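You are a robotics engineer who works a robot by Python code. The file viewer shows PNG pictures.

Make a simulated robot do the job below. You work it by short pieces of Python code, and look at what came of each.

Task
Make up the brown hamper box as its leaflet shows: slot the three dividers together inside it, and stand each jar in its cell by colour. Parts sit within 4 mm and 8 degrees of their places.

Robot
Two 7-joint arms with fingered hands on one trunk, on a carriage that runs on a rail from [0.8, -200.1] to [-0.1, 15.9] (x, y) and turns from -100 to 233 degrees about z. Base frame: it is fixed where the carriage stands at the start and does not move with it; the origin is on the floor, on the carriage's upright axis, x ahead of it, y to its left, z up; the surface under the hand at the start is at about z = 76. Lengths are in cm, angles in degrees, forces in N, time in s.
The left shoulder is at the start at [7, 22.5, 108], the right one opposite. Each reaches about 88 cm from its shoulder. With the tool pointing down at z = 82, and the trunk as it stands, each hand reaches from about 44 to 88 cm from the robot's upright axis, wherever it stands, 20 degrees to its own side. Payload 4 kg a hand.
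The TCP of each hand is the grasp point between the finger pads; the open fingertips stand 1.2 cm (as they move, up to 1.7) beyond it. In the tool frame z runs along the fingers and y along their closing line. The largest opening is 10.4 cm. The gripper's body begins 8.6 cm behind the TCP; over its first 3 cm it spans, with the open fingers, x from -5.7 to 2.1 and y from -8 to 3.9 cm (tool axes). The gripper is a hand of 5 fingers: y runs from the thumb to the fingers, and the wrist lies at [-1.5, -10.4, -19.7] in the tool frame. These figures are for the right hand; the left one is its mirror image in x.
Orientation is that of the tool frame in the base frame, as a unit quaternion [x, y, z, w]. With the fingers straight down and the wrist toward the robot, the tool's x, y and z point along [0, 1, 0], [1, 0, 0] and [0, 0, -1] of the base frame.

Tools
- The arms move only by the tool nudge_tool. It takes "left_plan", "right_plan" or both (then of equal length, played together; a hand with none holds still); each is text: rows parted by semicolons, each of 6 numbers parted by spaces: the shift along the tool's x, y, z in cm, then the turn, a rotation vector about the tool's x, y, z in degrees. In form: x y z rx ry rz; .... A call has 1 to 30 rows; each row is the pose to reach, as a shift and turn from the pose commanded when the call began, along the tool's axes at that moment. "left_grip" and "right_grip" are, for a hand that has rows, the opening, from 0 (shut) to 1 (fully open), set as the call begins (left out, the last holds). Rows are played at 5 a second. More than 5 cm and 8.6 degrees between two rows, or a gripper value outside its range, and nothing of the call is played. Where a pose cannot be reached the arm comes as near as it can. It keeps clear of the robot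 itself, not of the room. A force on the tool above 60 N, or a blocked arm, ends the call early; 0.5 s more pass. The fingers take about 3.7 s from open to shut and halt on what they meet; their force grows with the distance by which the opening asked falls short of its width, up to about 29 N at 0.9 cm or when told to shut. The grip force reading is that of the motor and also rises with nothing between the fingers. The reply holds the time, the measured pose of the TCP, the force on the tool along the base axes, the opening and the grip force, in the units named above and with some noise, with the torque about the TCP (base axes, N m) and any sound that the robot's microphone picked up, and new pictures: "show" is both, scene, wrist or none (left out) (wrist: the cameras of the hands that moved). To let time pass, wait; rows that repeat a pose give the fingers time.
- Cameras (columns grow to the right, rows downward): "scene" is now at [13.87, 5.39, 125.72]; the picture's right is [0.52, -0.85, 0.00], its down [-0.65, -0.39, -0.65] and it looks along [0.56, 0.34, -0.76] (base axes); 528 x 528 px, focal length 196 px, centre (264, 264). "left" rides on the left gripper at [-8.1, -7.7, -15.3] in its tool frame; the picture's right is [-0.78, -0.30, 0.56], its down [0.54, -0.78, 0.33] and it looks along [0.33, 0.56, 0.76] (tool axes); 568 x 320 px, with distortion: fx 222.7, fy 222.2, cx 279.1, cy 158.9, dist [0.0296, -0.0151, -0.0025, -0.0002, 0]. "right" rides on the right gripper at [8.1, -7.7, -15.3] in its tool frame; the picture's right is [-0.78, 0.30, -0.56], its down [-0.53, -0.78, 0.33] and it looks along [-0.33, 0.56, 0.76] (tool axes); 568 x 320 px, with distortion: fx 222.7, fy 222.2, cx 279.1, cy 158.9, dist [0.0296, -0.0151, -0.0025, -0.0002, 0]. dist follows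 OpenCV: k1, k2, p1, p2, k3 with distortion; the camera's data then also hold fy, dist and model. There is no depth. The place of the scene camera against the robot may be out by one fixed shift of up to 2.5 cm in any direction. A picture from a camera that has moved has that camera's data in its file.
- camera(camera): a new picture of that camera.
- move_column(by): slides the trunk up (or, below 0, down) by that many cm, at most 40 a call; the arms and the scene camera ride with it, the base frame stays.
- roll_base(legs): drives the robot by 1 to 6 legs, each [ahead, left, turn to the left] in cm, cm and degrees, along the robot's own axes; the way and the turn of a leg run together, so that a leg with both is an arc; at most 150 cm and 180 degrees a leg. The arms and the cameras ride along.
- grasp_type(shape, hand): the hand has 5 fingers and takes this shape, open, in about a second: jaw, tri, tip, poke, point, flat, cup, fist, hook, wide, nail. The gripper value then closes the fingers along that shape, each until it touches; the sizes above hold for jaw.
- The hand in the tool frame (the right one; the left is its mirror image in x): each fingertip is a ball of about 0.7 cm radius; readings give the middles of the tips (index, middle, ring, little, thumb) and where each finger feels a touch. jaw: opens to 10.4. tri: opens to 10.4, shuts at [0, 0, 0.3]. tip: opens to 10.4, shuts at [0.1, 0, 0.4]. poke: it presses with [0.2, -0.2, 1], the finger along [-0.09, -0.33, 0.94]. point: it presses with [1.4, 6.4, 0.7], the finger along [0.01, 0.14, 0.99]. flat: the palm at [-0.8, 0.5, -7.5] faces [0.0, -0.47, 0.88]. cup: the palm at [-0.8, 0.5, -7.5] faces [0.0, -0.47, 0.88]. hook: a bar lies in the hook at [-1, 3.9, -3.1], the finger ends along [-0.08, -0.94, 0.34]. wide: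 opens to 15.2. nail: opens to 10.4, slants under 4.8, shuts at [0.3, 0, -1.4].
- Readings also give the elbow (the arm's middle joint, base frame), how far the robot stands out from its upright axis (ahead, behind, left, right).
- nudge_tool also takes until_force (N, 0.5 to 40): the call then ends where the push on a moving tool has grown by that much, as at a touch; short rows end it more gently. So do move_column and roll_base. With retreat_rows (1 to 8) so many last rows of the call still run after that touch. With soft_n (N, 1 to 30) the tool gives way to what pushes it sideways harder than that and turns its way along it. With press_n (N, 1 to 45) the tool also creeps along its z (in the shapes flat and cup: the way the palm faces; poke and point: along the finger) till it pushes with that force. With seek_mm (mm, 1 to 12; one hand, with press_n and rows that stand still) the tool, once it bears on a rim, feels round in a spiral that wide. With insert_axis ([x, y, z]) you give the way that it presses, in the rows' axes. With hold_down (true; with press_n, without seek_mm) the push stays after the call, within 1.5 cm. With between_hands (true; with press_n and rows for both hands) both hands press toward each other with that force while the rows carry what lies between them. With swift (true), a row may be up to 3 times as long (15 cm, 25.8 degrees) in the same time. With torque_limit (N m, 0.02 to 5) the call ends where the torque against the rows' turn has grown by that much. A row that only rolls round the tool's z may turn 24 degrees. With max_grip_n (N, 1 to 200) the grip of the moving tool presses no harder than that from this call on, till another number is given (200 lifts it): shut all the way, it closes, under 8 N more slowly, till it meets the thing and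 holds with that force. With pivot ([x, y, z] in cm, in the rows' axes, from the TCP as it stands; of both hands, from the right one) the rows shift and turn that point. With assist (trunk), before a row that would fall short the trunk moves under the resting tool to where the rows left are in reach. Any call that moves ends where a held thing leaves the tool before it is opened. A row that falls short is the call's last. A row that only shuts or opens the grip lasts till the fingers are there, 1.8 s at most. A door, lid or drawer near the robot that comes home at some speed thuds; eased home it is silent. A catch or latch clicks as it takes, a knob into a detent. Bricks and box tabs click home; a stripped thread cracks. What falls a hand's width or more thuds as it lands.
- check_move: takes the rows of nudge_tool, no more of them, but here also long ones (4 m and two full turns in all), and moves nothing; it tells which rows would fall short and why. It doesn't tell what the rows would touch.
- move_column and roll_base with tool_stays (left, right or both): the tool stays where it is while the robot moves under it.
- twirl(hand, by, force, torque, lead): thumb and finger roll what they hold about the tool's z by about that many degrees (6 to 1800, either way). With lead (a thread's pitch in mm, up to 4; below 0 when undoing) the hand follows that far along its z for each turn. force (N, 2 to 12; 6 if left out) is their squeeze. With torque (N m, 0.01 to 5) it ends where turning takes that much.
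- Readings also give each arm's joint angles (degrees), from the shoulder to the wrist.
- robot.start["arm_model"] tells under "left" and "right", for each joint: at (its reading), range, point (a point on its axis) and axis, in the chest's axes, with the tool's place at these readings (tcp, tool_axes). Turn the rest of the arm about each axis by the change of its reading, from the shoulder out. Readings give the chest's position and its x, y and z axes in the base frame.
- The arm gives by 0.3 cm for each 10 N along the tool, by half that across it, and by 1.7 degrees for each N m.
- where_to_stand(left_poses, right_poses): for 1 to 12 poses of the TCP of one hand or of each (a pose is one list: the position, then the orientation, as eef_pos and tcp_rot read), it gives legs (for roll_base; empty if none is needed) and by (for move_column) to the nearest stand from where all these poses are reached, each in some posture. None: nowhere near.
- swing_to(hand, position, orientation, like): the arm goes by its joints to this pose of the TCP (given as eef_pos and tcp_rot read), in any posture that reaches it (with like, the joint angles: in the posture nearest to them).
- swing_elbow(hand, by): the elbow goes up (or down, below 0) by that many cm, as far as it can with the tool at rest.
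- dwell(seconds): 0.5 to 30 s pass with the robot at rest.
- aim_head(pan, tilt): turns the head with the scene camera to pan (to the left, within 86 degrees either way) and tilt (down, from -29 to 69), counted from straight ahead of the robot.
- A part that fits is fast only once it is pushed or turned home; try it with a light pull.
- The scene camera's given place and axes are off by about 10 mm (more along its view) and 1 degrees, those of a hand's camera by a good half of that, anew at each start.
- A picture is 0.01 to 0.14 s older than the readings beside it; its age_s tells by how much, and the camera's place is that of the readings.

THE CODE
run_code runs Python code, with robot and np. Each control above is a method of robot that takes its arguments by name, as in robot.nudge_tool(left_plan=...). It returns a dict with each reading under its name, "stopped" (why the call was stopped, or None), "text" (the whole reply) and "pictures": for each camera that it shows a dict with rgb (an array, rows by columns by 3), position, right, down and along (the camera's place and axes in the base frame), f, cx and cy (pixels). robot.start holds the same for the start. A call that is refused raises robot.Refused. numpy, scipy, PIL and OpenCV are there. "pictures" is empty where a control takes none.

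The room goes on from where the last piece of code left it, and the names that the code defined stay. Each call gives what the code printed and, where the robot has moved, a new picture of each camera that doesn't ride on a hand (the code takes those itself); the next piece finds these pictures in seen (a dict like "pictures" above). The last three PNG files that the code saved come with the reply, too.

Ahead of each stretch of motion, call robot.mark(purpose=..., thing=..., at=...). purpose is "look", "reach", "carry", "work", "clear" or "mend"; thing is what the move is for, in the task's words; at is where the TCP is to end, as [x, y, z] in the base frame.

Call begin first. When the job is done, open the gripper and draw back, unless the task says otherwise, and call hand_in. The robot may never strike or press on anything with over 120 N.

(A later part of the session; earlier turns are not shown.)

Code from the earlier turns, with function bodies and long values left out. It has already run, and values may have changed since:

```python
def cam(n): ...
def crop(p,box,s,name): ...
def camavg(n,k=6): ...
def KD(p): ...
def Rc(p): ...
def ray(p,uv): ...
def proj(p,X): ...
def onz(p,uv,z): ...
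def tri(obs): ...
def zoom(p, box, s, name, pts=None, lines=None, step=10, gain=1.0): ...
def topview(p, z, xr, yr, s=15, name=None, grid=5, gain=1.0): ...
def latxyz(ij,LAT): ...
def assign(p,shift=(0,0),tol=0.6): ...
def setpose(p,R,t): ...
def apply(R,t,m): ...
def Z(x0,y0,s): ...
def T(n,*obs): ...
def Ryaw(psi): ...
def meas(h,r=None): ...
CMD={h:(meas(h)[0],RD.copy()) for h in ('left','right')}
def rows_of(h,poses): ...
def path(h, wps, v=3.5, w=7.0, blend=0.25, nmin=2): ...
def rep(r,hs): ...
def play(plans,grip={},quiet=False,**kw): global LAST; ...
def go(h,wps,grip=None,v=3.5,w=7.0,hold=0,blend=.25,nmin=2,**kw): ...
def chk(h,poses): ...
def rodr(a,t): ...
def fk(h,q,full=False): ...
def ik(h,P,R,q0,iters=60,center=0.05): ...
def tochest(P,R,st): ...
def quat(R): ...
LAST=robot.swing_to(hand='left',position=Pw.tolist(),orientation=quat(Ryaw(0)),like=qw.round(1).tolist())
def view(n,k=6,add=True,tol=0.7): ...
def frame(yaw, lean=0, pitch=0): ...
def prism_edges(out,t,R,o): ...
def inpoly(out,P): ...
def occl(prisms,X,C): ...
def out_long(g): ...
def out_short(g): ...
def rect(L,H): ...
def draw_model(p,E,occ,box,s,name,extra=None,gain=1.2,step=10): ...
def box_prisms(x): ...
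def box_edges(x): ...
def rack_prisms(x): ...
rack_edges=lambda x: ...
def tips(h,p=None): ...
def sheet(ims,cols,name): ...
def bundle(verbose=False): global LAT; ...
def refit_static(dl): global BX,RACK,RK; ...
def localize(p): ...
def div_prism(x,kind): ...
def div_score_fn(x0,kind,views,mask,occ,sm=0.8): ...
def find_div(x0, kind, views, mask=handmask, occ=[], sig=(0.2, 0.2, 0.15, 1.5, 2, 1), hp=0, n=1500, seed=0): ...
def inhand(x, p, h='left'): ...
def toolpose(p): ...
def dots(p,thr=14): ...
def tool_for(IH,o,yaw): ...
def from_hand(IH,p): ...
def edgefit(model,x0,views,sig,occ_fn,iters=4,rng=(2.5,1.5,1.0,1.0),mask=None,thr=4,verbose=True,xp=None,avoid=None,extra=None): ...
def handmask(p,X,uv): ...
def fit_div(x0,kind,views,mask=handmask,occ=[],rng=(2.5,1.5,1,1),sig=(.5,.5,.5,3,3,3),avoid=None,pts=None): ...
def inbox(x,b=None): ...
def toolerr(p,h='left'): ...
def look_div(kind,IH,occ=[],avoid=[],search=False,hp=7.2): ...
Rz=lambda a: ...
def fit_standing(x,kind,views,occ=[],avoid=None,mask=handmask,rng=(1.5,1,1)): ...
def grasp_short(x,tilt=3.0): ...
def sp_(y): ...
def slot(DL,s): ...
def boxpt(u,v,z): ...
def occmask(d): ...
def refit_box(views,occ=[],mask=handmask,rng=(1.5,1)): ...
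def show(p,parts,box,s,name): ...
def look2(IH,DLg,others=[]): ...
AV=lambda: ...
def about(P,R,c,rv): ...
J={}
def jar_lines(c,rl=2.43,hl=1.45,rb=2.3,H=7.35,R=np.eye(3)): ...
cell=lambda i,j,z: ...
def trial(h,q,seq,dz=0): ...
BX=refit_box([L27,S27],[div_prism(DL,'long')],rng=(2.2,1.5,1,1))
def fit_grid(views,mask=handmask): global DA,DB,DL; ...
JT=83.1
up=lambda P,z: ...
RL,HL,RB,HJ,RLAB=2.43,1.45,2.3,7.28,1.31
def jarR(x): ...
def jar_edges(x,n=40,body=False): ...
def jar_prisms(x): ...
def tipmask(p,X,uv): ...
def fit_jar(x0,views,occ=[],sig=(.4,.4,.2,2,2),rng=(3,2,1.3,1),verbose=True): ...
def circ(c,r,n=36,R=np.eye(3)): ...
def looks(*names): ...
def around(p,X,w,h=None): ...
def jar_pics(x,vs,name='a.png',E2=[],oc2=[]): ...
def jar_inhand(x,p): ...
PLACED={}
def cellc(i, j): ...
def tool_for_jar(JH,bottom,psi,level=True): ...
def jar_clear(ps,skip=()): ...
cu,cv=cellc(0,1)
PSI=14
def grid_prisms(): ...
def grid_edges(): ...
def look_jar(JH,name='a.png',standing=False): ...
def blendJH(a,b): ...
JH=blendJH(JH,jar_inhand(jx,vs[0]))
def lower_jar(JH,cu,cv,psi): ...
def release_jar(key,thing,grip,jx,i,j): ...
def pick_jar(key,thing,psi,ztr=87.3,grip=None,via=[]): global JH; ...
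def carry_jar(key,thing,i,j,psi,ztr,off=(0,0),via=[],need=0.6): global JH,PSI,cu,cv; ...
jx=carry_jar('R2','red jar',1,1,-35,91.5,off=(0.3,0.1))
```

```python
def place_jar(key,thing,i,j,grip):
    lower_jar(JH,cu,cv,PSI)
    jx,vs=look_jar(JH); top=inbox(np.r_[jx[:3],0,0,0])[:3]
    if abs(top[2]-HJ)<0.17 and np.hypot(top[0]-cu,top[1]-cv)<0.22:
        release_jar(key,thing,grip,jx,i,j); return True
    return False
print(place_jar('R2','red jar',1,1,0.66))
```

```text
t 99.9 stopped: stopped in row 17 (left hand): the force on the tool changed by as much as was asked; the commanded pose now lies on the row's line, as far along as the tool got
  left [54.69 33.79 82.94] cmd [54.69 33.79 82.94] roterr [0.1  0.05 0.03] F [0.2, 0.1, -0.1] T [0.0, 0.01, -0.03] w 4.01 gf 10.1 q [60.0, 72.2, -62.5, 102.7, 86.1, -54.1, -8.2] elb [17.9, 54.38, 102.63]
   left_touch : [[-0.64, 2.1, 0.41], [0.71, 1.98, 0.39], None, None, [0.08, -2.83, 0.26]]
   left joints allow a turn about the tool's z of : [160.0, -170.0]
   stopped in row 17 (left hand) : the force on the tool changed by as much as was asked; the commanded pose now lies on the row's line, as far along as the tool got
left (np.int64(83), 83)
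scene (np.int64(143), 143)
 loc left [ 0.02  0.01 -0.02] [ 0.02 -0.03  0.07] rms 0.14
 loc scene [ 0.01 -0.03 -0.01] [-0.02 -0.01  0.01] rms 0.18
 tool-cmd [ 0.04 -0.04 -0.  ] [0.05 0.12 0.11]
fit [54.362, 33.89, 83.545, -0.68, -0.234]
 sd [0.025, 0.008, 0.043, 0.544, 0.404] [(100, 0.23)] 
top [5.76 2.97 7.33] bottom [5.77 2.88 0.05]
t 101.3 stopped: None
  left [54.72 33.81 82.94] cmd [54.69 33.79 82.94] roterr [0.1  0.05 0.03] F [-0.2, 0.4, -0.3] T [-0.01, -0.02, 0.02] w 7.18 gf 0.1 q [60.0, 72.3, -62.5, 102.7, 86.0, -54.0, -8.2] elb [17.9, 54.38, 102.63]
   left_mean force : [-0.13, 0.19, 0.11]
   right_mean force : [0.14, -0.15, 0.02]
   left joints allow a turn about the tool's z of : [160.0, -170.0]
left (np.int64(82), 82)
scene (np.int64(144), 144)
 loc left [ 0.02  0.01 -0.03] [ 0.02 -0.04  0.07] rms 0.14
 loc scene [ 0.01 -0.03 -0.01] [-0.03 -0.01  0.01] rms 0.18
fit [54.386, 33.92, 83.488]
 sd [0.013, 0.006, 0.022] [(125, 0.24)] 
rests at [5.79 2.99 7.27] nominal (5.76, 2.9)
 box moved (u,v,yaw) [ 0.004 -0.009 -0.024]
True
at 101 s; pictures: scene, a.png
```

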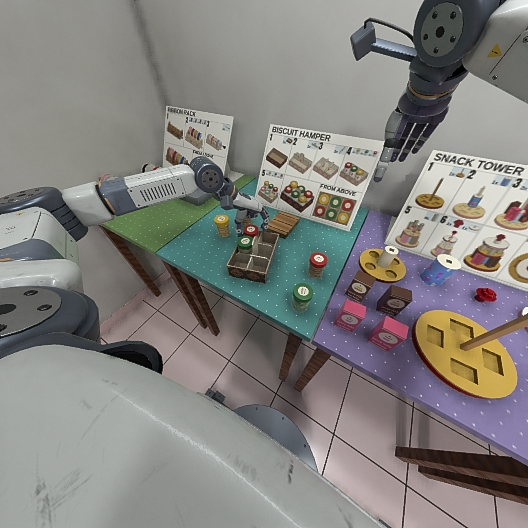

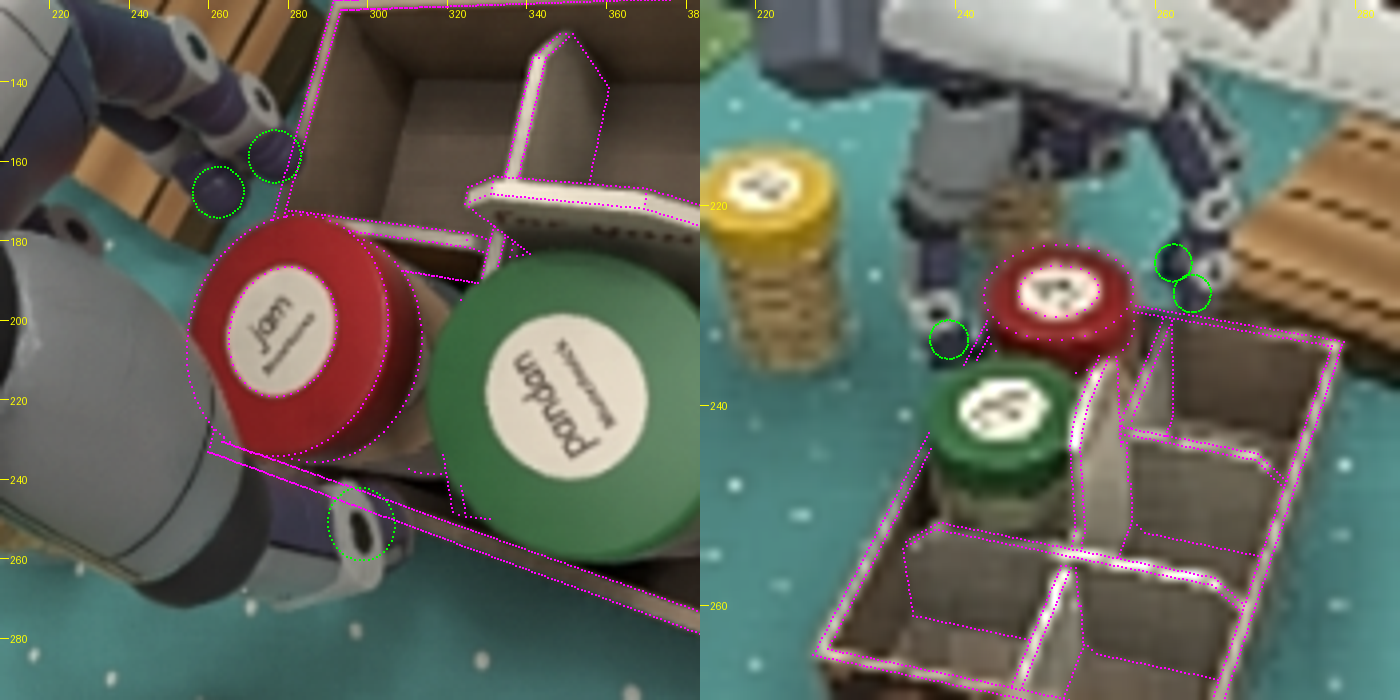

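```python
ok=pick_jar('Y2','yellow jar',-50); print(ok)
if 3.9<LAST['left_gripper_width']<4.7 and LAST['left_gripper_force']>8:
    jx=carry_jar('Y2','yellow jar',-1,1,-72,91.5,off=(-0.3,0.1))
```

```text
t 104.1 stopped: None
  left [54.2  46.21 82.64] cmd [54.18 46.18 82.7 ] roterr [ 0.19 -0.18  0.13] F [0.2, -0.2, 0.0] T [0.01, 0.0, 0.01] w 7.18 gf 0.1 q [56.1, 74.6, -55.7, 80.3, 110.0, -65.4, -53.1] elb [16.28, 54.68, 102.87]
   left joints allow a turn about the tool's z of : [120.0, -210.0]
left (np.int64(76), 77)
scene (np.int64(150), 150)
 loc left [-0.01  0.02  0.08] [0.01 0.05 0.02] rms 0.19
 loc scene [ 0.01 -0.02 -0.  ] [-0.01 -0.01  0.01] rms 0.18
 tool-cmd [0.03 0.02 0.1 ] [ 0.12 -0.12  0.26]
fit [54.125, 46.225, 83.137]
 sd [0.014, 0.006, 0.021] [(124, 0.25)] 
jar in tool [-0.05 -0.07 -0.33]
t 106.7 stopped: None
  left [54.18 46.21 82.64] cmd [54.18 46.18 82.7 ] roterr [ 0.19 -0.18  0.13] F [-0.1, 0.2, 0.1] T [0.02, -0.01, 0.01] w 4.17 gf 10.1 q [56.1, 74.6, -55.7, 80.4, 110.0, -65.4, -53.1] elb [16.28, 54.68, 102.87]
   left_mean force : [0.14, 0.0, 0.08]
   left_touch : [[-0.72, 2.14, 0.35], [0.7, 2.25, 0.42], None, None, [-0.03, -2.7, 0.31]]
   right_mean force : [-0.01, 0.05, 0.0]
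   left joints allow a turn about the tool's z of : [120.0, -210.0]
left (np.int64(77), 77)
scene (np.int64(150), 150)
 loc left [0.02 0.02 0.1 ] [-0.01  0.03  0.03] rms 0.15
 loc scene [ 0.01 -0.02 -0.  ] [-0.01 -0.    0.01] rms 0.18
fit [53.994, 46.381, 83.135, -0.819, -0.896]
 sd [0.022, 0.009, 0.036, 0.543, 0.35] [(95, 0.24)] 
(array([-0.03018255, -0.26450478, -0.36272371]), array([ 0.00132863, -0.02156801, -0.9997665 ]))
True
cell -5.75 2.9
clear {'tab': 2.3, 'box': 1.2, 'R1': 18.1, 'Y1': 5.7, 'G2': 16.2, 'G1': 0.7, 'R2': 2.4} 16 rows
t 110.3 stopped: None
  left [43.33 30.38 88.74] cmd [43.09 30.53 88.82] roterr [0.11 0.02 0.3 ] F [-0.3, 0.4, -0.9] T [0.02, 0.02, 0.02] w 4.12 gf 10.0 q [58.1, 81.5, -54.0, 114.9, 112.2, -67.8, -43.4] elb [13.13, 55.88, 105.36]
   left_touch : [[-0.7, 2.04, 0.44], [0.71, 2.17, 0.34], None, None, [-0.08, -2.6, 0.28]]
   left joints allow a turn about the tool's z of : [150.0, -180.0]
left (np.int64(68), 68)
scene (np.int64(155), 155)
 loc left [-0.08 -0.1   0.03] [-0.01 -0.02  0.  ] rms 0.14
 loc scene [-0.01 -0.01 -0.01] [ 0.   -0.    0.01] rms 0.18
 tool-cmd [ 0.13 -0.03  0.03] [ 0.16 -0.07  0.43]
fit [43.11, 30.762, 89.247, -0.869, 0.908]
 sd [0.023, 0.016, 0.043, 0.544, 0.368] [(101, 0.2)] 
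top [-5.92  3.11 13.03] bottom [-6.06  3.03  5.75]
(array([-0.01894289, -0.28136822, -0.39765799]), array([ 0.01163479, -0.01660601, -0.99979441]))
at 110 s; pictures: scene, a.png
```

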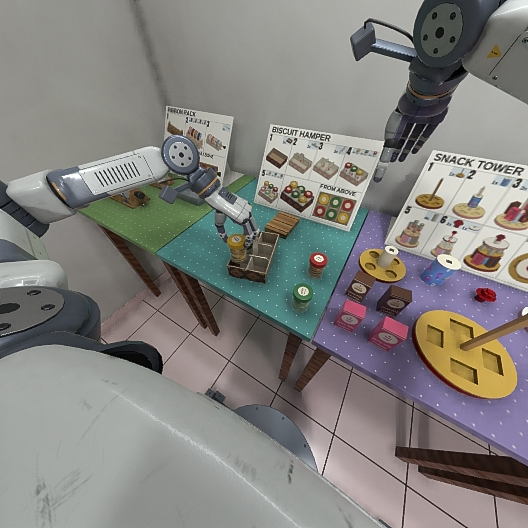

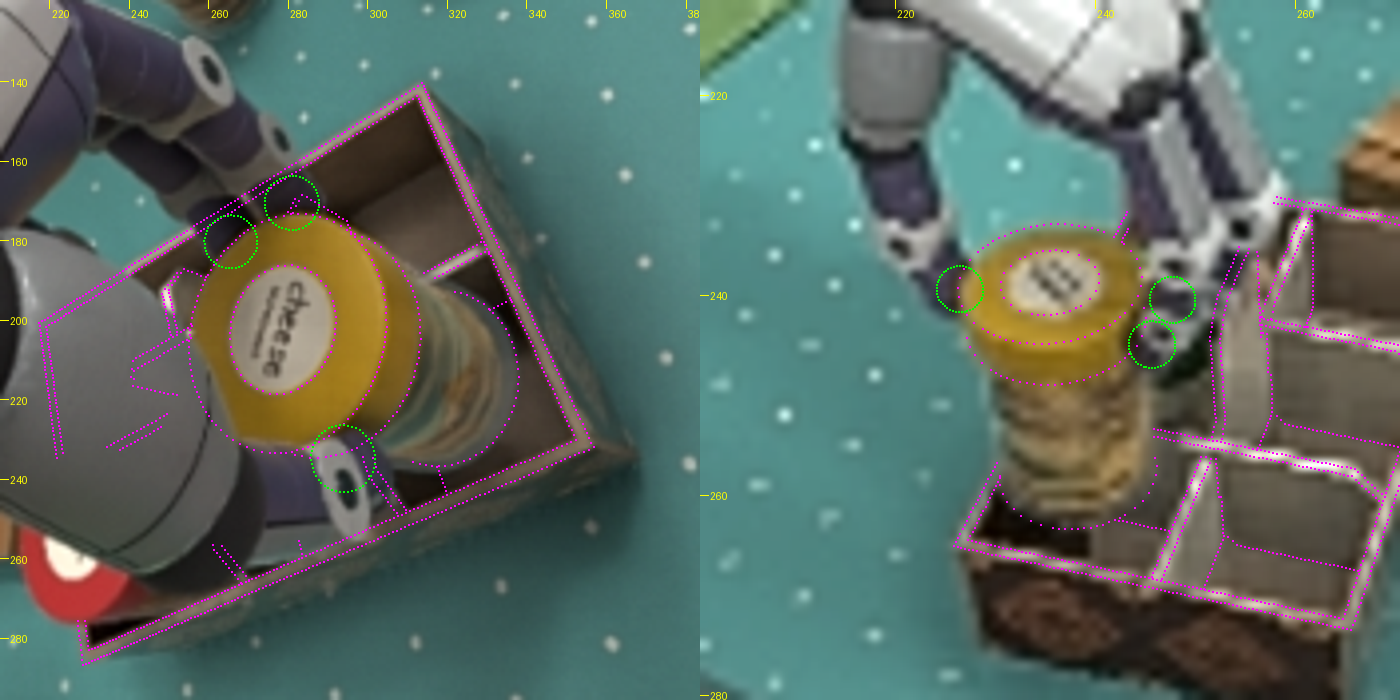

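```python
def half(JH):
    n=JH[1]+[0,0,-1.]; return JH[0],n/np.linalg.norm(n)
JH=half(JH)
print(place_jar('Y2','yellow jar',-1,1,0.66))
chk('left',[(cell(-1,1,87.5),Ryaw(-72)),(up(J['G2'],87),Ryaw(-35)),(up(J['G2'],82.7),Ryaw(-35)),(up(J['G2'],89.5),Ryaw(-35)),(cell(0,-1,89.5),Ryaw(16)),(cell(0,-1,83),Ryaw(16)),(cell(0,-1,88),Ryaw(16)),(up(J['R1'],87),Ryaw(-35)),(up(J['R1'],82.7),Ryaw(-35)),(cell(-1,-1,90),Ryaw(-35)),(cell(-1,-1,83),Ryaw(-35))])
```

```text
t 114.4 stopped: stopped in row 18 (left hand): the force on the tool changed by as much as was asked; the commanded pose now lies on the row's line, as far along as the tool got
  left [43.36 30.31 83.17] cmd [43.36 30.31 83.17] roterr [0.11 0.02 0.3 ] F [-0.6, -0.3, 0.4] T [0.04, 0.0, -0.02] w 4.17 gf 9.8 q [51.9, 80.5, -57.2, 114.0, 108.8, -60.6, -47.1] elb [13.58, 55.89, 104.3]
   left_mean force : [-0.1, -0.32, 3.31]
   left_touch : [[-0.72, 2.07, 0.4], [0.81, 2.1, 0.29], None, None, [0.02, -2.72, 0.31]]
   right_mean force : [0.71, 0.41, -0.79]
   left joints allow a turn about the tool's z of : [160.0, -180.0]
   stopped in row 18 (left hand) : the force on the tool changed by as much as was asked; the commanded pose now lies on the row's line, as far along as the tool got
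left (np.int64(61), 61)
scene (np.int64(152), 152)
 loc left [ 0.05 -0.    0.06] [-0.13  0.02  0.1 ] rms 0.15
 loc scene [-0.   -0.02 -0.  ] [-0.01 -0.    0.01] rms 0.18
 tool-cmd [ 0.07 -0.02 -0.04] [ 0.15 -0.02  0.48]
fit [43.289, 30.59, 83.62, -0.374, 0.389]
 sd [0.021, 0.014, 0.04, 0.498, 0.379] [(104, 0.25)] 
top [-5.79  2.89  7.4 ] bottom [-5.85  2.86  0.12]
t 116.1 stopped: None
  left [43.37 30.32 83.14] cmd [43.36 30.31 83.17] roterr [0.11 0.02 0.3 ] F [-0.4, -0.2, -0.2] T [-0.03, 0.03, 0.04] w 7.04 gf 0.0 q [51.9, 80.6, -57.2, 114.0, 108.8, -60.6, -47.2] elb [13.58, 55.89, 104.3]
   left_mean force : [0.01, 0.11, 0.14]
   right_mean force : [0.12, -0.2, -0.03]
   left joints allow a turn about the tool's z of : [160.0, -180.0]
left (np.int64(59), 60)
scene (np.int64(151), 151)
 loc left [ 0.06 -0.    0.06] [-0.12  0.    0.12] rms 0.15
 loc scene [ 0.   -0.02 -0.  ] [-0.01 -0.    0.01] rms 0.18
fit [43.327, 30.557, 83.52]
 sd [0.013, 0.009, 0.023] [(116, 0.22)] 
rests at [-5.76  2.85  7.3 ] nominal (-5.76, 2.9)
 box moved (u,v,yaw) [-0.008 -0.027 -0.035]
True
every row is in reach
left fingertips at the last pose, as now bent (base frame): [[48.0, 21.9, 82.5], [49.0, 23.4, 82.5], [45.9, 27.5, 88.5], [46.6, 28.5, 89.2], [41.6, 27.4, 82.6]]
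at 116 s; pictures: scene, a.png
```

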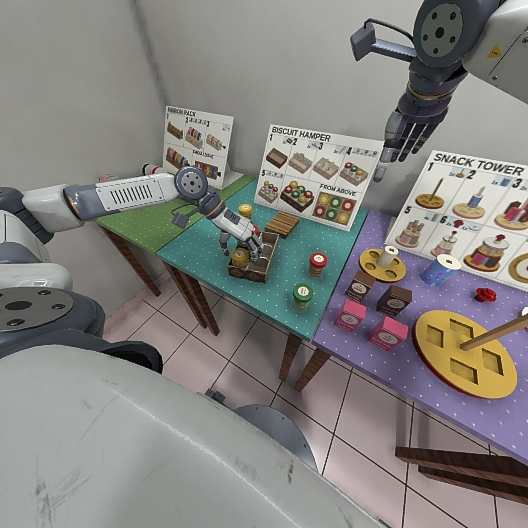

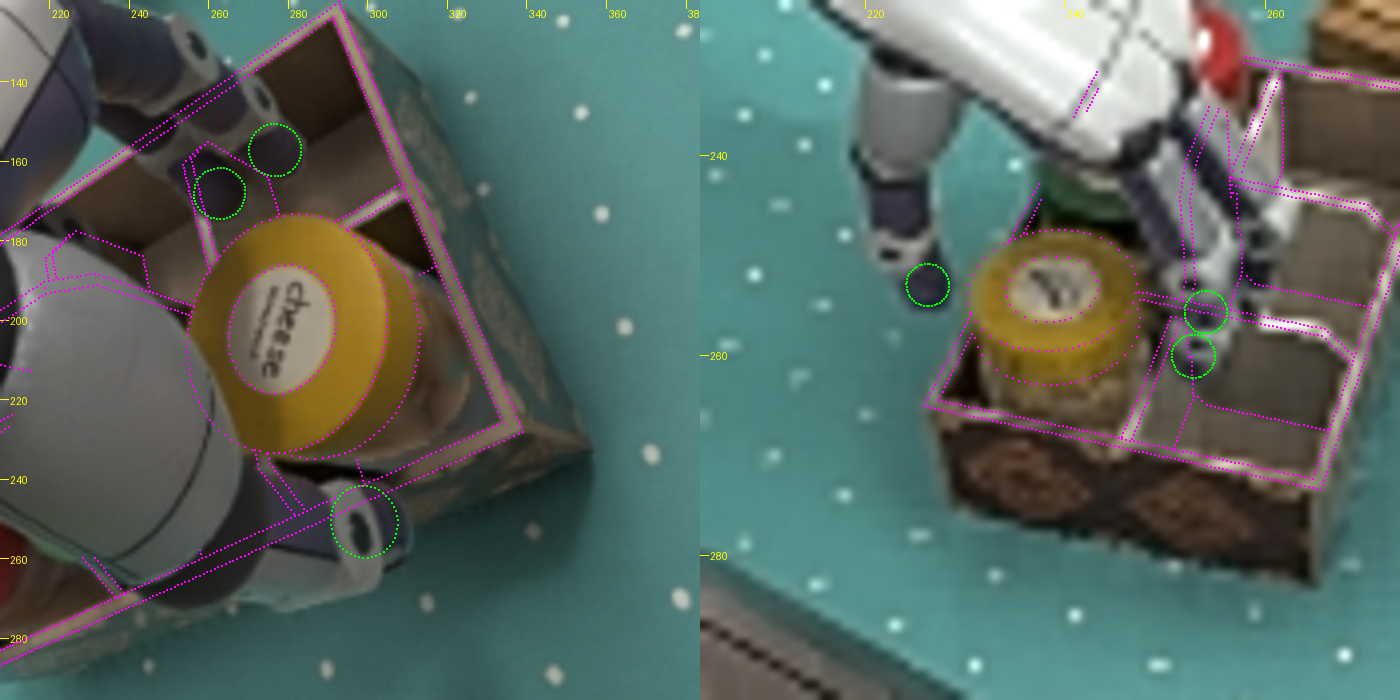

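```python
ok=pick_jar('G2','green jar',-35); print(ok)
if 3.9<LAST['left_gripper_width']<4.7 and LAST['left_gripper_force']>8:
    JH=half(JH)
    jx=carry_jar('G2','green jar',0,-1,14,89.6,off=(0,-0.5))
```

```text
t 119.8 stopped: None
  left [41.76  9.42 82.54] cmd [41.42  9.52 82.7 ] roterr [0.   0.   0.44] F [0.1, 0.4, -0.7] T [0.02, -0.01, 0.0] w 7.04 gf 0.1 q [56.8, 49.5, -66.7, 136.5, 46.8, -76.9, 46.3] elb [27.31, 46.99, 95.73]
   left joints allow a turn about the tool's z of : [230.0, -110.0]
left (np.int64(18), 18)
scene (np.int64(94), 94)
 loc left [ 0.   -0.04 -0.13] [-0.05  0.04  0.02] rms 0.13
 loc scene [ 0.02 -0.01 -0.01] [ 0.   -0.02  0.03] rms 0.18
 tool-cmd [ 0.24 -0.12 -0.14] [-0.07  0.07  0.48]
fit [41.399, 9.542, 83.119]
 sd [0.013, 0.006, 0.021] [(124, 0.16)] 
jar in tool [-0.04 -0.29 -0.56]
t 121.1 stopped: None
  left [41.45  9.5  82.49] cmd [41.24  9.62 82.7 ] roterr [0.   0.   0.44] F [0.9, -0.1, 0.4] T [-0.05, 0.02, 0.02] w 4.41 gf 3.8 q [56.6, 49.8, -66.6, 137.0, 46.8, -76.9, 46.4] elb [27.17, 47.12, 95.47]
   left_mean force : [-0.16, 0.06, 0.01]
   left_touch : [[-0.84, 2.01, 0.34], [0.64, 2.16, 0.3], None, None, [-0.03, -2.66, 0.23]]
   right_mean force : [-0.13, -0.14, 0.02]
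   left joints allow a turn about the tool's z of : [230.0, -100.0]
left (np.int64(19), 19)
scene (np.int64(101), 101)
 loc left [-0.03  0.09 -0.12] [-0.08 -0.    0.08] rms 0.17
 loc scene [ 0.01 -0.02 -0.  ] [-0.01 -0.03  0.01] rms 0.18
fit [41.225, 9.613, 83.151, -0.586, -0.458]
 sd [0.02, 0.007, 0.033, 0.411, 0.326] [(105, 0.19)] 
(array([-0.04064491, -0.21551765, -0.59182719]), array([ 0.00309938, -0.0142109 , -0.99989422]))
False
at 121 s; pictures: scene, a.png
```

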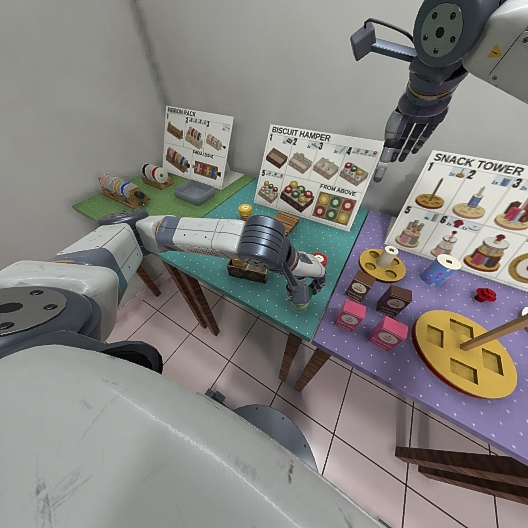

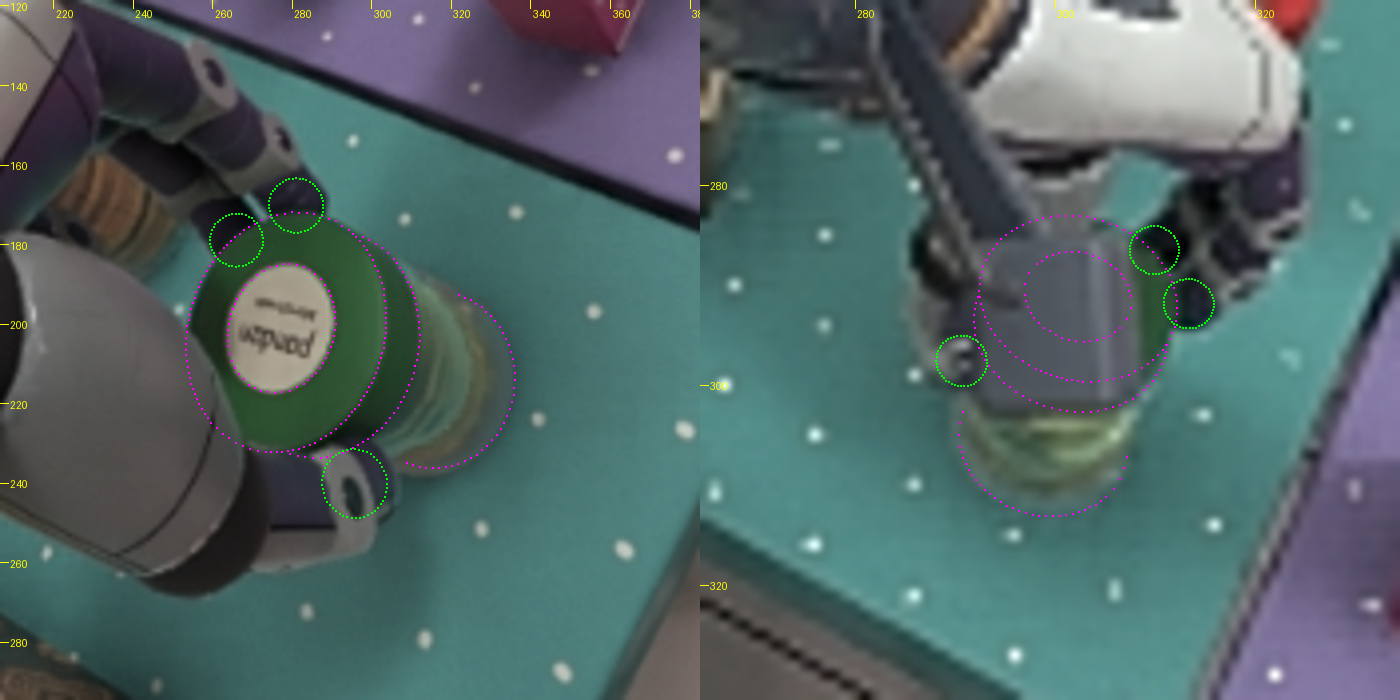

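```python
LAST=robot.dwell(seconds=0.5); rep(LAST,['left'])
if 3.9<LAST['left_gripper_width']<4.7 and LAST['left_gripper_force']>8:
    JH=half(JH)
    jx=carry_jar('G2','green jar',0,-1,14,89.6,off=(0,-0.5))
```

```text
t 121.6 stopped: None
  left [41.44  9.5  82.49] cmd [41.24  9.62 82.7 ] roterr [0.   0.   0.44] F [-0.4, 0.3, 0.0] T [0.02, -0.02, -0.01] w 4.1 gf 10.0 q [56.6, 49.8, -66.6, 137.0, 46.7, -76.9, 46.4] elb [27.17, 47.12, 95.47]
   left_mean force : [0.74, 0.14, 0.06]
   left_touch : [[-0.7, 2.17, 0.37], [0.72, 2.12, 0.37], None, None, [0.04, -2.7, 0.28]]
   right_mean force : [0.3, -0.25, -0.34]
cell 0.03 -2.92
clear {'tab': 0.9, 'box': 0.9, 'R1': 5.9, 'Y1': 16.7, 'G1': 1.4, 'R2': 3.6, 'Y2': 3.8} 15 rows
t 125.1 stopped: None
  left [51.02 26.33 88.61] cmd [50.79 26.25 88.6 ] roterr [-0.05 -0.25  0.54] F [0.1, 0.3, -1.0] T [-0.03, 0.03, 0.01] w 4.01 gf 10.3 q [63.3, 60.7, -58.1, 126.0, 48.5, -92.6, 70.2] elb [23.41, 51.38, 100.68]
   left_touch : [[-0.62, 2.1, 0.38], [0.72, 2.25, 0.44], None, None, [0.02, -2.73, 0.36]]
   left joints allow a turn about the tool's z of : [230.0, -100.0]
left (np.int64(106), 106)
scene (np.int64(165), 165)
 loc left [0.05 0.05 0.01] [-0.13  0.14  0.1 ] rms 0.14
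 loc scene [-0.01  0.01  0.02] [-0.01 -0.    0.  ] rms 0.19
 tool-cmd [ 0.25 -0.    0.01] [-0.09 -0.14  0.59]
fit [50.795, 26.1, 89.244, 0.361, 0.559]
 sd [0.016, 0.022, 0.043, 0.365, 0.604] [(99, 0.25)] 
top [ 0.16 -3.52 13.03] bottom [ 0.11 -3.45  5.75]
(array([-0.07924269, -0.27625594, -0.63822753]), array([-0.00455092,  0.00138094, -0.99998869]))
at 125 s; pictures: scene, a.png
```

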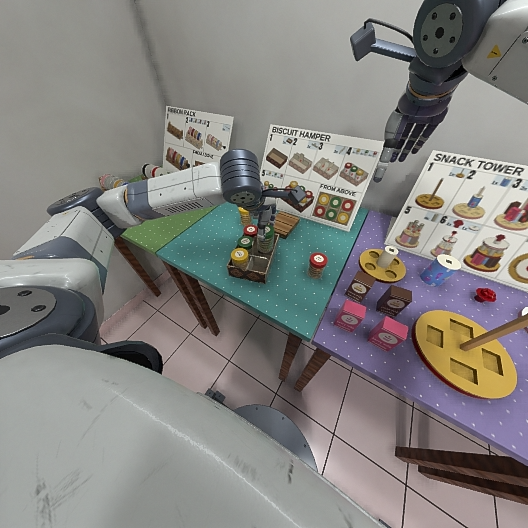

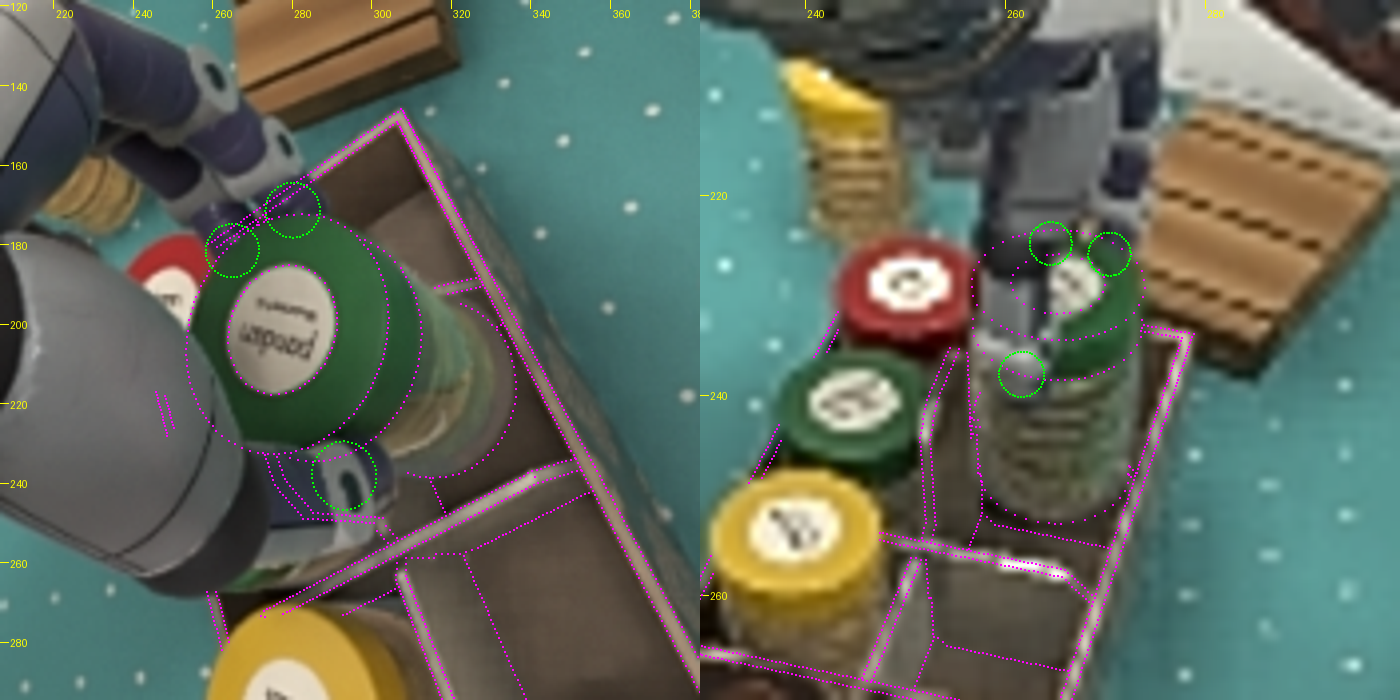

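```python
BIAS=np.array([0.13,0,0])
def lower_jar(JH,cu,cv,psi):
    Pa,R=tool_for_jar(JH,boxpt(cu,cv,BX[3]+0.55),psi,False); Pb,_=tool_for_jar(JH,boxpt(cu,cv,BX[7]),psi,False); Pa=Pa-BIAS; Pb=Pb-BIAS
    P0,_=CMD['left']; ps=[(P0+(Pa-P0)*f,R) for f in (0.4,0.8)]+[(Pa,R)]
    zs=list(np.arange(Pa[2]-0.35,Pb[2]+0.5,-0.48))+[Pb[2]+d for d in (0.35,0.15,0.02,-0.06,-0.06,-0.06)]
    ps+=[(up(Pb,z),R) for z in zs]
    return play({'left':ps},until_force=3)
print(place_jar('G2','green jar',0,-1,0.66))
```

```text
t 129.2 stopped: stopped in row 18 (left hand): the force on the tool changed by as much as was asked; the commanded pose now lies on the row's line, as far along as the tool got
  left [50.73 26.65 82.86] cmd [50.73 26.65 82.86] roterr [ 0.02 -0.16  0.54] F [-0.6, 0.3, 1.4] T [-0.02, 0.02, -0.02] w 4.16 gf 9.6 q [56.0, 62.1, -61.1, 125.5, 41.1, -85.8, 72.2] elb [21.99, 51.67, 99.1]
   left_mean force : [0.62, -0.27, 1.75]
   left_touch : [[-0.82, 2.1, 0.4], [0.66, 2.08, 0.37], None, None, [-0.04, -2.69, 0.16]]
   right_mean force : [0.54, -0.27, 0.27]
   left joints allow a turn about the tool's z of : [230.0, -100.0]
   stopped in row 18 (left hand) : the force on the tool changed by as much as was asked; the commanded pose now lies on the row's line, as far along as the tool got
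left (np.int64(80), 80)
scene (np.int64(149), 149)
 loc left [ 0.07 -0.04  0.  ] [-0.05  0.12  0.13] rms 0.36
 loc scene [-0.   -0.   -0.01] [ 0.   -0.   -0.01] rms 0.18
 tool-cmd [0.09 0.1  0.03] [-0.02 -0.07  0.56]
fit [50.553, 26.577, 83.586, -0.888, -1.759]
 sd [0.015, 0.02, 0.04, 0.355, 0.515] [(100, 0.25)] 
top [ 0.06 -2.99  7.37] bottom [ 0.25 -3.16  0.09]
t 131.0 stopped: None
  left [50.73 26.66 82.84] cmd [50.73 26.65 82.86] roterr [ 0.02 -0.16  0.54] F [0.2, -0.1, 0.5] T [0.01, -0.03, 0.0] w 7.01 gf 0.2 q [55.9, 62.1, -61.1, 125.5, 41.1, -85.8, 72.2] elb [21.99, 51.67, 99.1]
   left_mean force : [0.15, 0.06, 0.13]
   right_mean force : [-0.09, 0.15, 0.16]
   left joints allow a turn about the tool's z of : [230.0, -100.0]
left (np.int64(79), 79)
scene (np.int64(150), 150)
 loc left [ 0.07 -0.03 -0.  ] [-0.04  0.13  0.13] rms 0.28
 loc scene [-0.   -0.   -0.01] [ 0.    0.   -0.01] rms 0.18
fit [50.593, 26.56, 83.527]
 sd [0.009, 0.012, 0.023] [(120, 0.22)] 
rests at [ 0.1  -3.02  7.31] nominal (0.0, -2.9)
 box moved (u,v,yaw) [ 0.012  0.    -0.033]
True
at 131 s; pictures: scene, a.png
```

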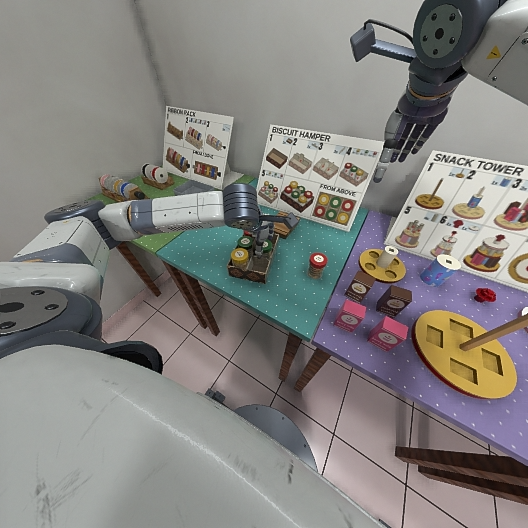

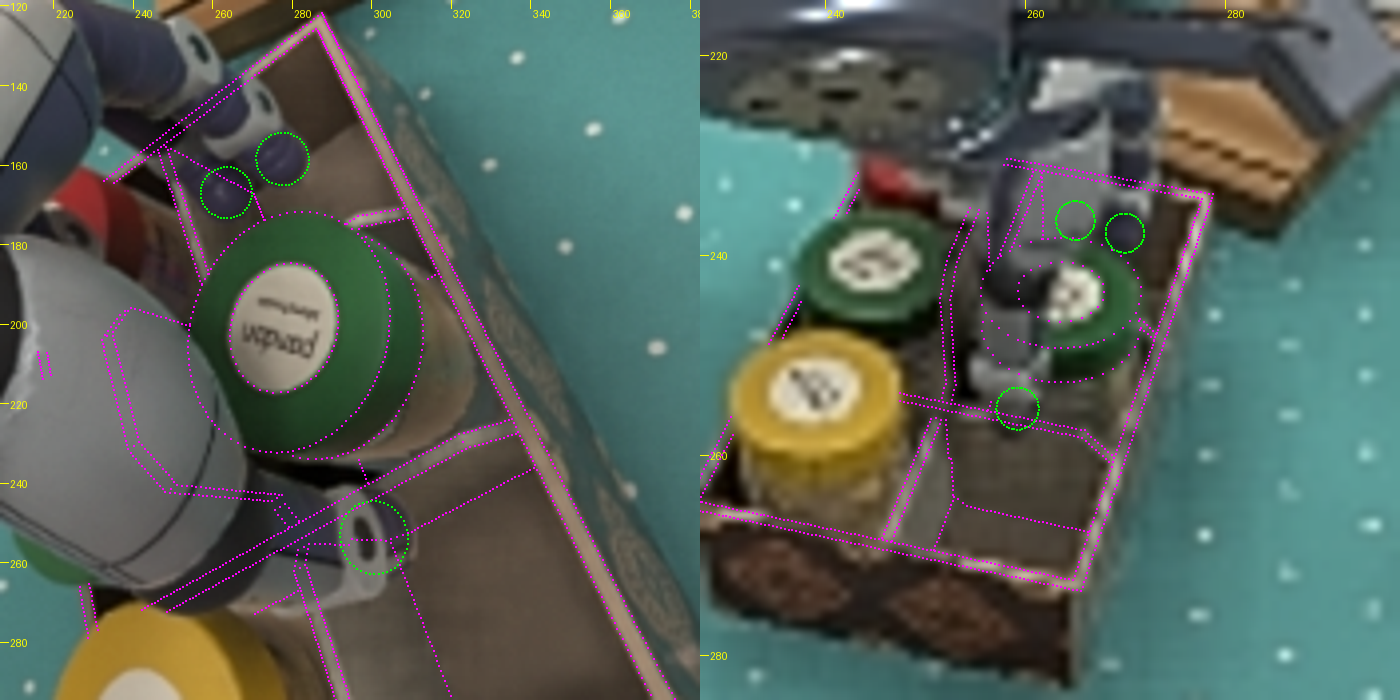

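```python
def gripped():
    global LAST
    if 3.9<LAST['left_gripper_width']<4.9 and LAST['left_gripper_force']<8: LAST=robot.dwell(seconds=0.5); rep(LAST,['left'])
    return 3.9<LAST['left_gripper_width']<4.7 and LAST['left_gripper_force']>8
J['R1']=J['R1']-[0.1,0,0]
ok=pick_jar('R1','red jar',-35,ztr=87.6); print(ok)
if gripped():
    JH=half(JH)
    jx=carry_jar('R1','red jar',-1,-1,-35.2,89.6,off=(-0.3,-0.3))
```

```text
t 134.2 stopped: None
  left [53.93 10.34 82.84] cmd [53.9  10.28 82.7 ] roterr [-0.04 -0.41  0.54] F [-0.8, 0.2, -0.3] T [-0.01, -0.02, 0.0] w 7.01 gf 0.1 q [61.0, 43.3, -63.9, 112.7, 54.7, -69.6, 29.4] elb [30.1, 44.83, 96.24]
   left joints allow a turn about the tool's z of : [180.0, -130.0]
left (np.int64(34), 34)
scene (np.int64(108), 108)
 loc left [-0.03 -0.03 -0.01] [-0.02  0.12  0.02] rms 0.63
 loc scene [-0.    0.   -0.02] [ 0.01 -0.01 -0.02] rms 0.17
 tool-cmd [0.19 0.02 0.12] [-0.   -0.27  0.46]
fit [53.94, 10.225, 83.096]
 sd [0.013, 0.005, 0.02] [(134, 0.19)] 
jar in tool [-0.15 -0.08 -0.27]
t 136.4 stopped: None
  left [53.93 10.35 82.88] cmd [53.9  10.28 82.7 ] roterr [-0.04 -0.41  0.54] F [0.1, -0.7, 0.1] T [0.0, 0.02, -0.01] w 4.15 gf 10.2 q [61.0, 43.3, -63.9, 112.7, 54.7, -69.6, 29.5] elb [30.1, 44.83, 96.24]
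   left_mean force : [-0.15, -0.1, 0.02]
   left_touch : [[-0.63, 2.33, 0.36], [0.75, 2.2, 0.43], None, None, [-0.08, -2.64, 0.33]]
   right_mean force : [0.0, 0.1, 0.1]
   left joints allow a turn about the tool's z of : [180.0, -130.0]
left (np.int64(37), 38)
scene (np.int64(113), 113)
 loc left [-0.02 -0.02  0.01] [-0.03  0.12 -0.  ] rms 0.23
 loc scene [-0.    0.   -0.03] [ 0.02 -0.   -0.02] rms 0.17
fit [53.83, 10.276, 83.125, 0.175, -0.481]
 sd [0.019, 0.007, 0.031, 0.425, 0.358] [(104, 0.15)] 
(array([-0.16678776, -0.19173249, -0.284069  ]), array([-0.00468685, -0.00083356, -0.99998867]))
True
cell -5.74 -2.93
clear {'tab': 2.6, 'box': 1.2, 'Y1': 21.8, 'G1': 3.6, 'R2': 8.3, 'Y2': 1.3, 'G2': 0.9} 14 rows
t 139.6 stopped: None
  left [45.1  24.63 88.9 ] cmd [45.   24.66 88.9 ] roterr [-0.05 -0.41  0.74] F [-0.5, -0.5, -1.8] T [0.04, 0.01, 0.0] w 4.2 gf 10.4 q [57.1, 76.3, -52.8, 130.0, 76.2, -62.9, 18.4] elb [15.7, 55.39, 104.03]
   left_touch : [[-0.72, 2.22, 0.39], [0.67, 2.17, 0.35], None, None, [-0.01, -2.64, 0.3]]
   left joints allow a turn about the tool's z of : [200.0, -130.0]
left (np.int64(104), 105)
scene (np.int64(161), 161)
 loc left [-0.06  0.03 -0.11] [-0.02  0.09  0.12] rms 0.14
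 loc scene [-0.    0.   -0.01] [0.01 0.   0.  ] rms 0.18
 tool-cmd [ 0.06 -0.01 -0.02] [-0.07 -0.33  0.68]
fit [44.802, 24.63, 89.222, 1.132, -0.07]
 sd [0.024, 0.007, 0.041, 0.483, 0.408] [(105, 0.23)] 
top [-6.   -3.25 13.  ] bottom [-5.95 -3.12  5.72]
(array([-0.16009897, -0.20173513, -0.33941744]), array([-0.00849307,  0.00761767, -0.99993492]))
at 140 s; pictures: scene, a.png
```

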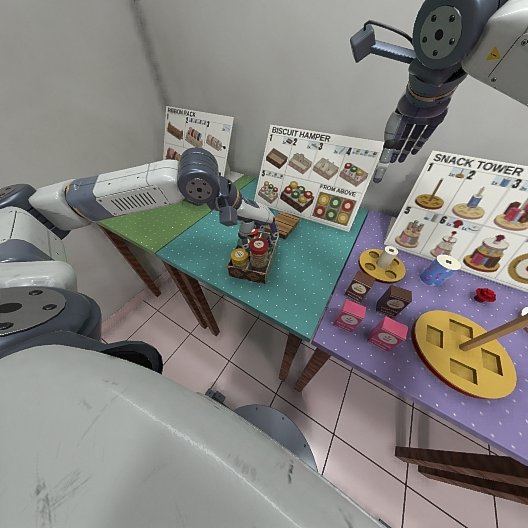

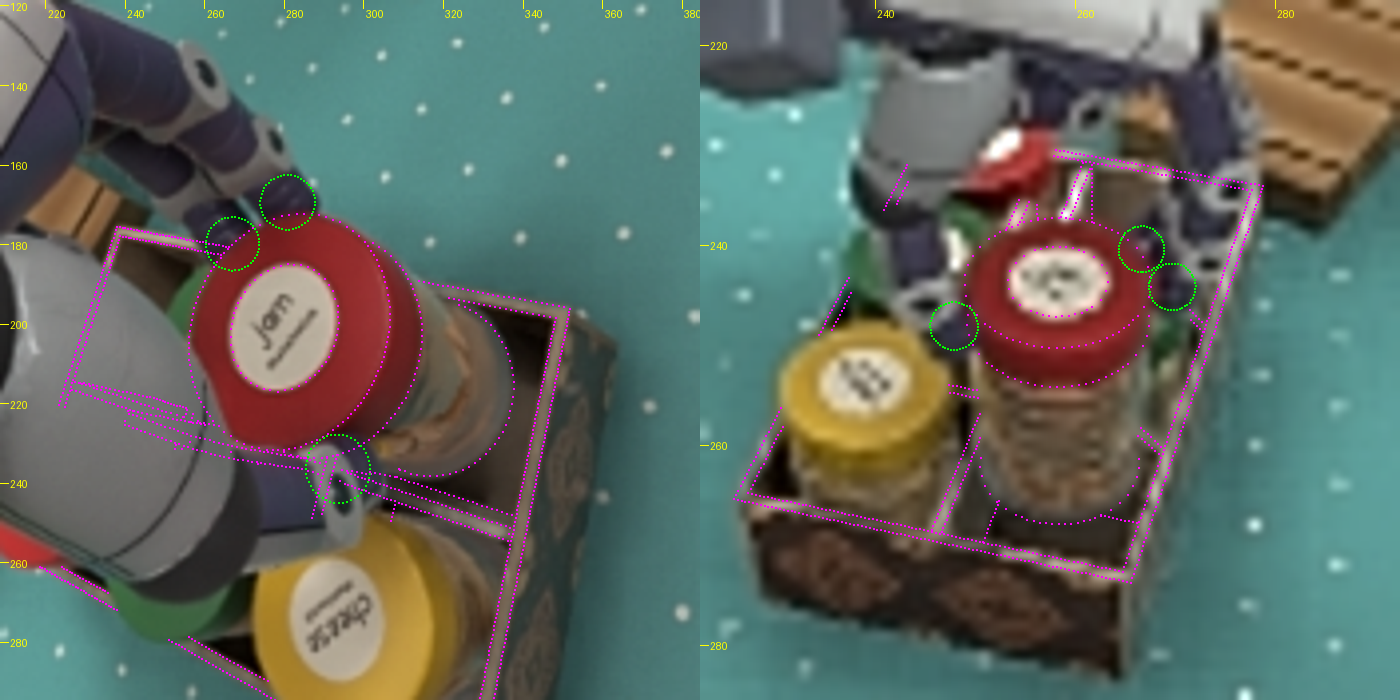

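```python
def finger_clear(JH,cu,cv,psi):
    P,R=tool_for_jar(JH,boxpt(cu,cv,BX[7]),psi,False); T_=np.array(LAST['left_fingertips']); o={}
    for k,r in ((0,.65),(1,.65),(4,.75)):
        o[k]=round(min(np.linalg.norm((P+R@(T_[k]+[0,np.sign(T_[k][1])*d,0])-c)[:2])-RL-r for c in PLACED.values() for d in (0,.5,1)),2)
    return o
cu-=0.04; cv-=0.03
for a in (-38,-36,-34.5,-33): print(a,finger_clear(JH,cu,cv,a))
BIAS=np.array([0.06,0,0])
print(place_jar('R1','red jar',-1,-1,0.58))
```

```text
-38 {0: np.float64(2.49), 1: np.float64(0.81), 4: np.float64(0.22)}
-36 {0: np.float64(2.36), 1: np.float64(0.69), 4: np.float64(0.35)}
-34.5 {0: np.float64(2.27), 1: np.float64(0.58), 4: np.float64(0.45)}
-33 {0: np.float64(2.16), 1: np.float64(0.48), 4: np.float64(0.55)}
t 143.4 stopped: None
  left [45.23 24.86 83.22] cmd [45.14 24.91 83.1 ] roterr [ 0.06 -0.36  0.74] F [-0.6, 0.3, 1.2] T [0.0, -0.03, -0.01] w 4.15 gf 9.4 q [49.9, 76.5, -56.6, 128.9, 68.4, -55.1, 18.5] elb [15.04, 55.42, 102.68]
   left_mean force : [-0.3, -0.55, 1.34]
   left_touch : [[-0.72, 2.24, 0.38], [0.69, 2.08, 0.32], None, None, [-0.02, -2.74, 0.37]]
   right_mean force : [-0.08, 0.07, 0.25]
   left joints allow a turn about the tool's z of : [200.0, -130.0]
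left (np.int64(97), 97)
scene (np.int64(152), 152)
 loc left [ 0.07  0.16 -0.09] [-0.05  0.04  0.08] rms 0.13
 loc scene [ 0.   -0.02 -0.02] [-0.01 -0.   -0.01] rms 0.17
 tool-cmd [-0.04  0.03  0.14] [-0.07 -0.36  0.69]
fit [44.822, 24.942, 83.595, -0.594, 0.452]
 sd [0.025, 0.008, 0.039, 0.491, 0.387] [(105, 0.19)] 
top [-5.9  -2.96  7.38] bottom [-5.97 -3.02  0.1 ]
t 145.2 stopped: None
  left [45.22 24.84 83.16] cmd [45.14 24.91 83.1 ] roterr [ 0.06 -0.36  0.74] F [-0.4, -0.6, 0.3] T [-0.03, 0.05, -0.01] w 6.12 gf 0.1 q [49.8, 76.5, -56.6, 128.7, 68.4, -55.0, 18.3] elb [15.03, 55.23, 102.86]
   left_mean force : [0.03, -0.26, 0.6]
   right_mean force : [0.18, -0.04, -0.08]
   left joints allow a turn about the tool's z of : [200.0, -130.0]
left (np.int64(94), 94)
scene (np.int64(152), 152)
 loc left [-0.01  0.01 -0.16] [0.05 0.05 0.12] rms 0.13
 loc scene [-0.   -0.01 -0.01] [-0.  0. -0.] rms 0.17
fit [44.752, 24.798, 83.535]
 sd [0.013, 0.006, 0.022] [(124, 0.21)] 
rests at [-6.   -3.08  7.32] nominal (-5.76, -2.9)
 box moved (u,v,yaw) [0.001 0.005 0.045]
True
at 145 s; pictures: scene, a.png
```

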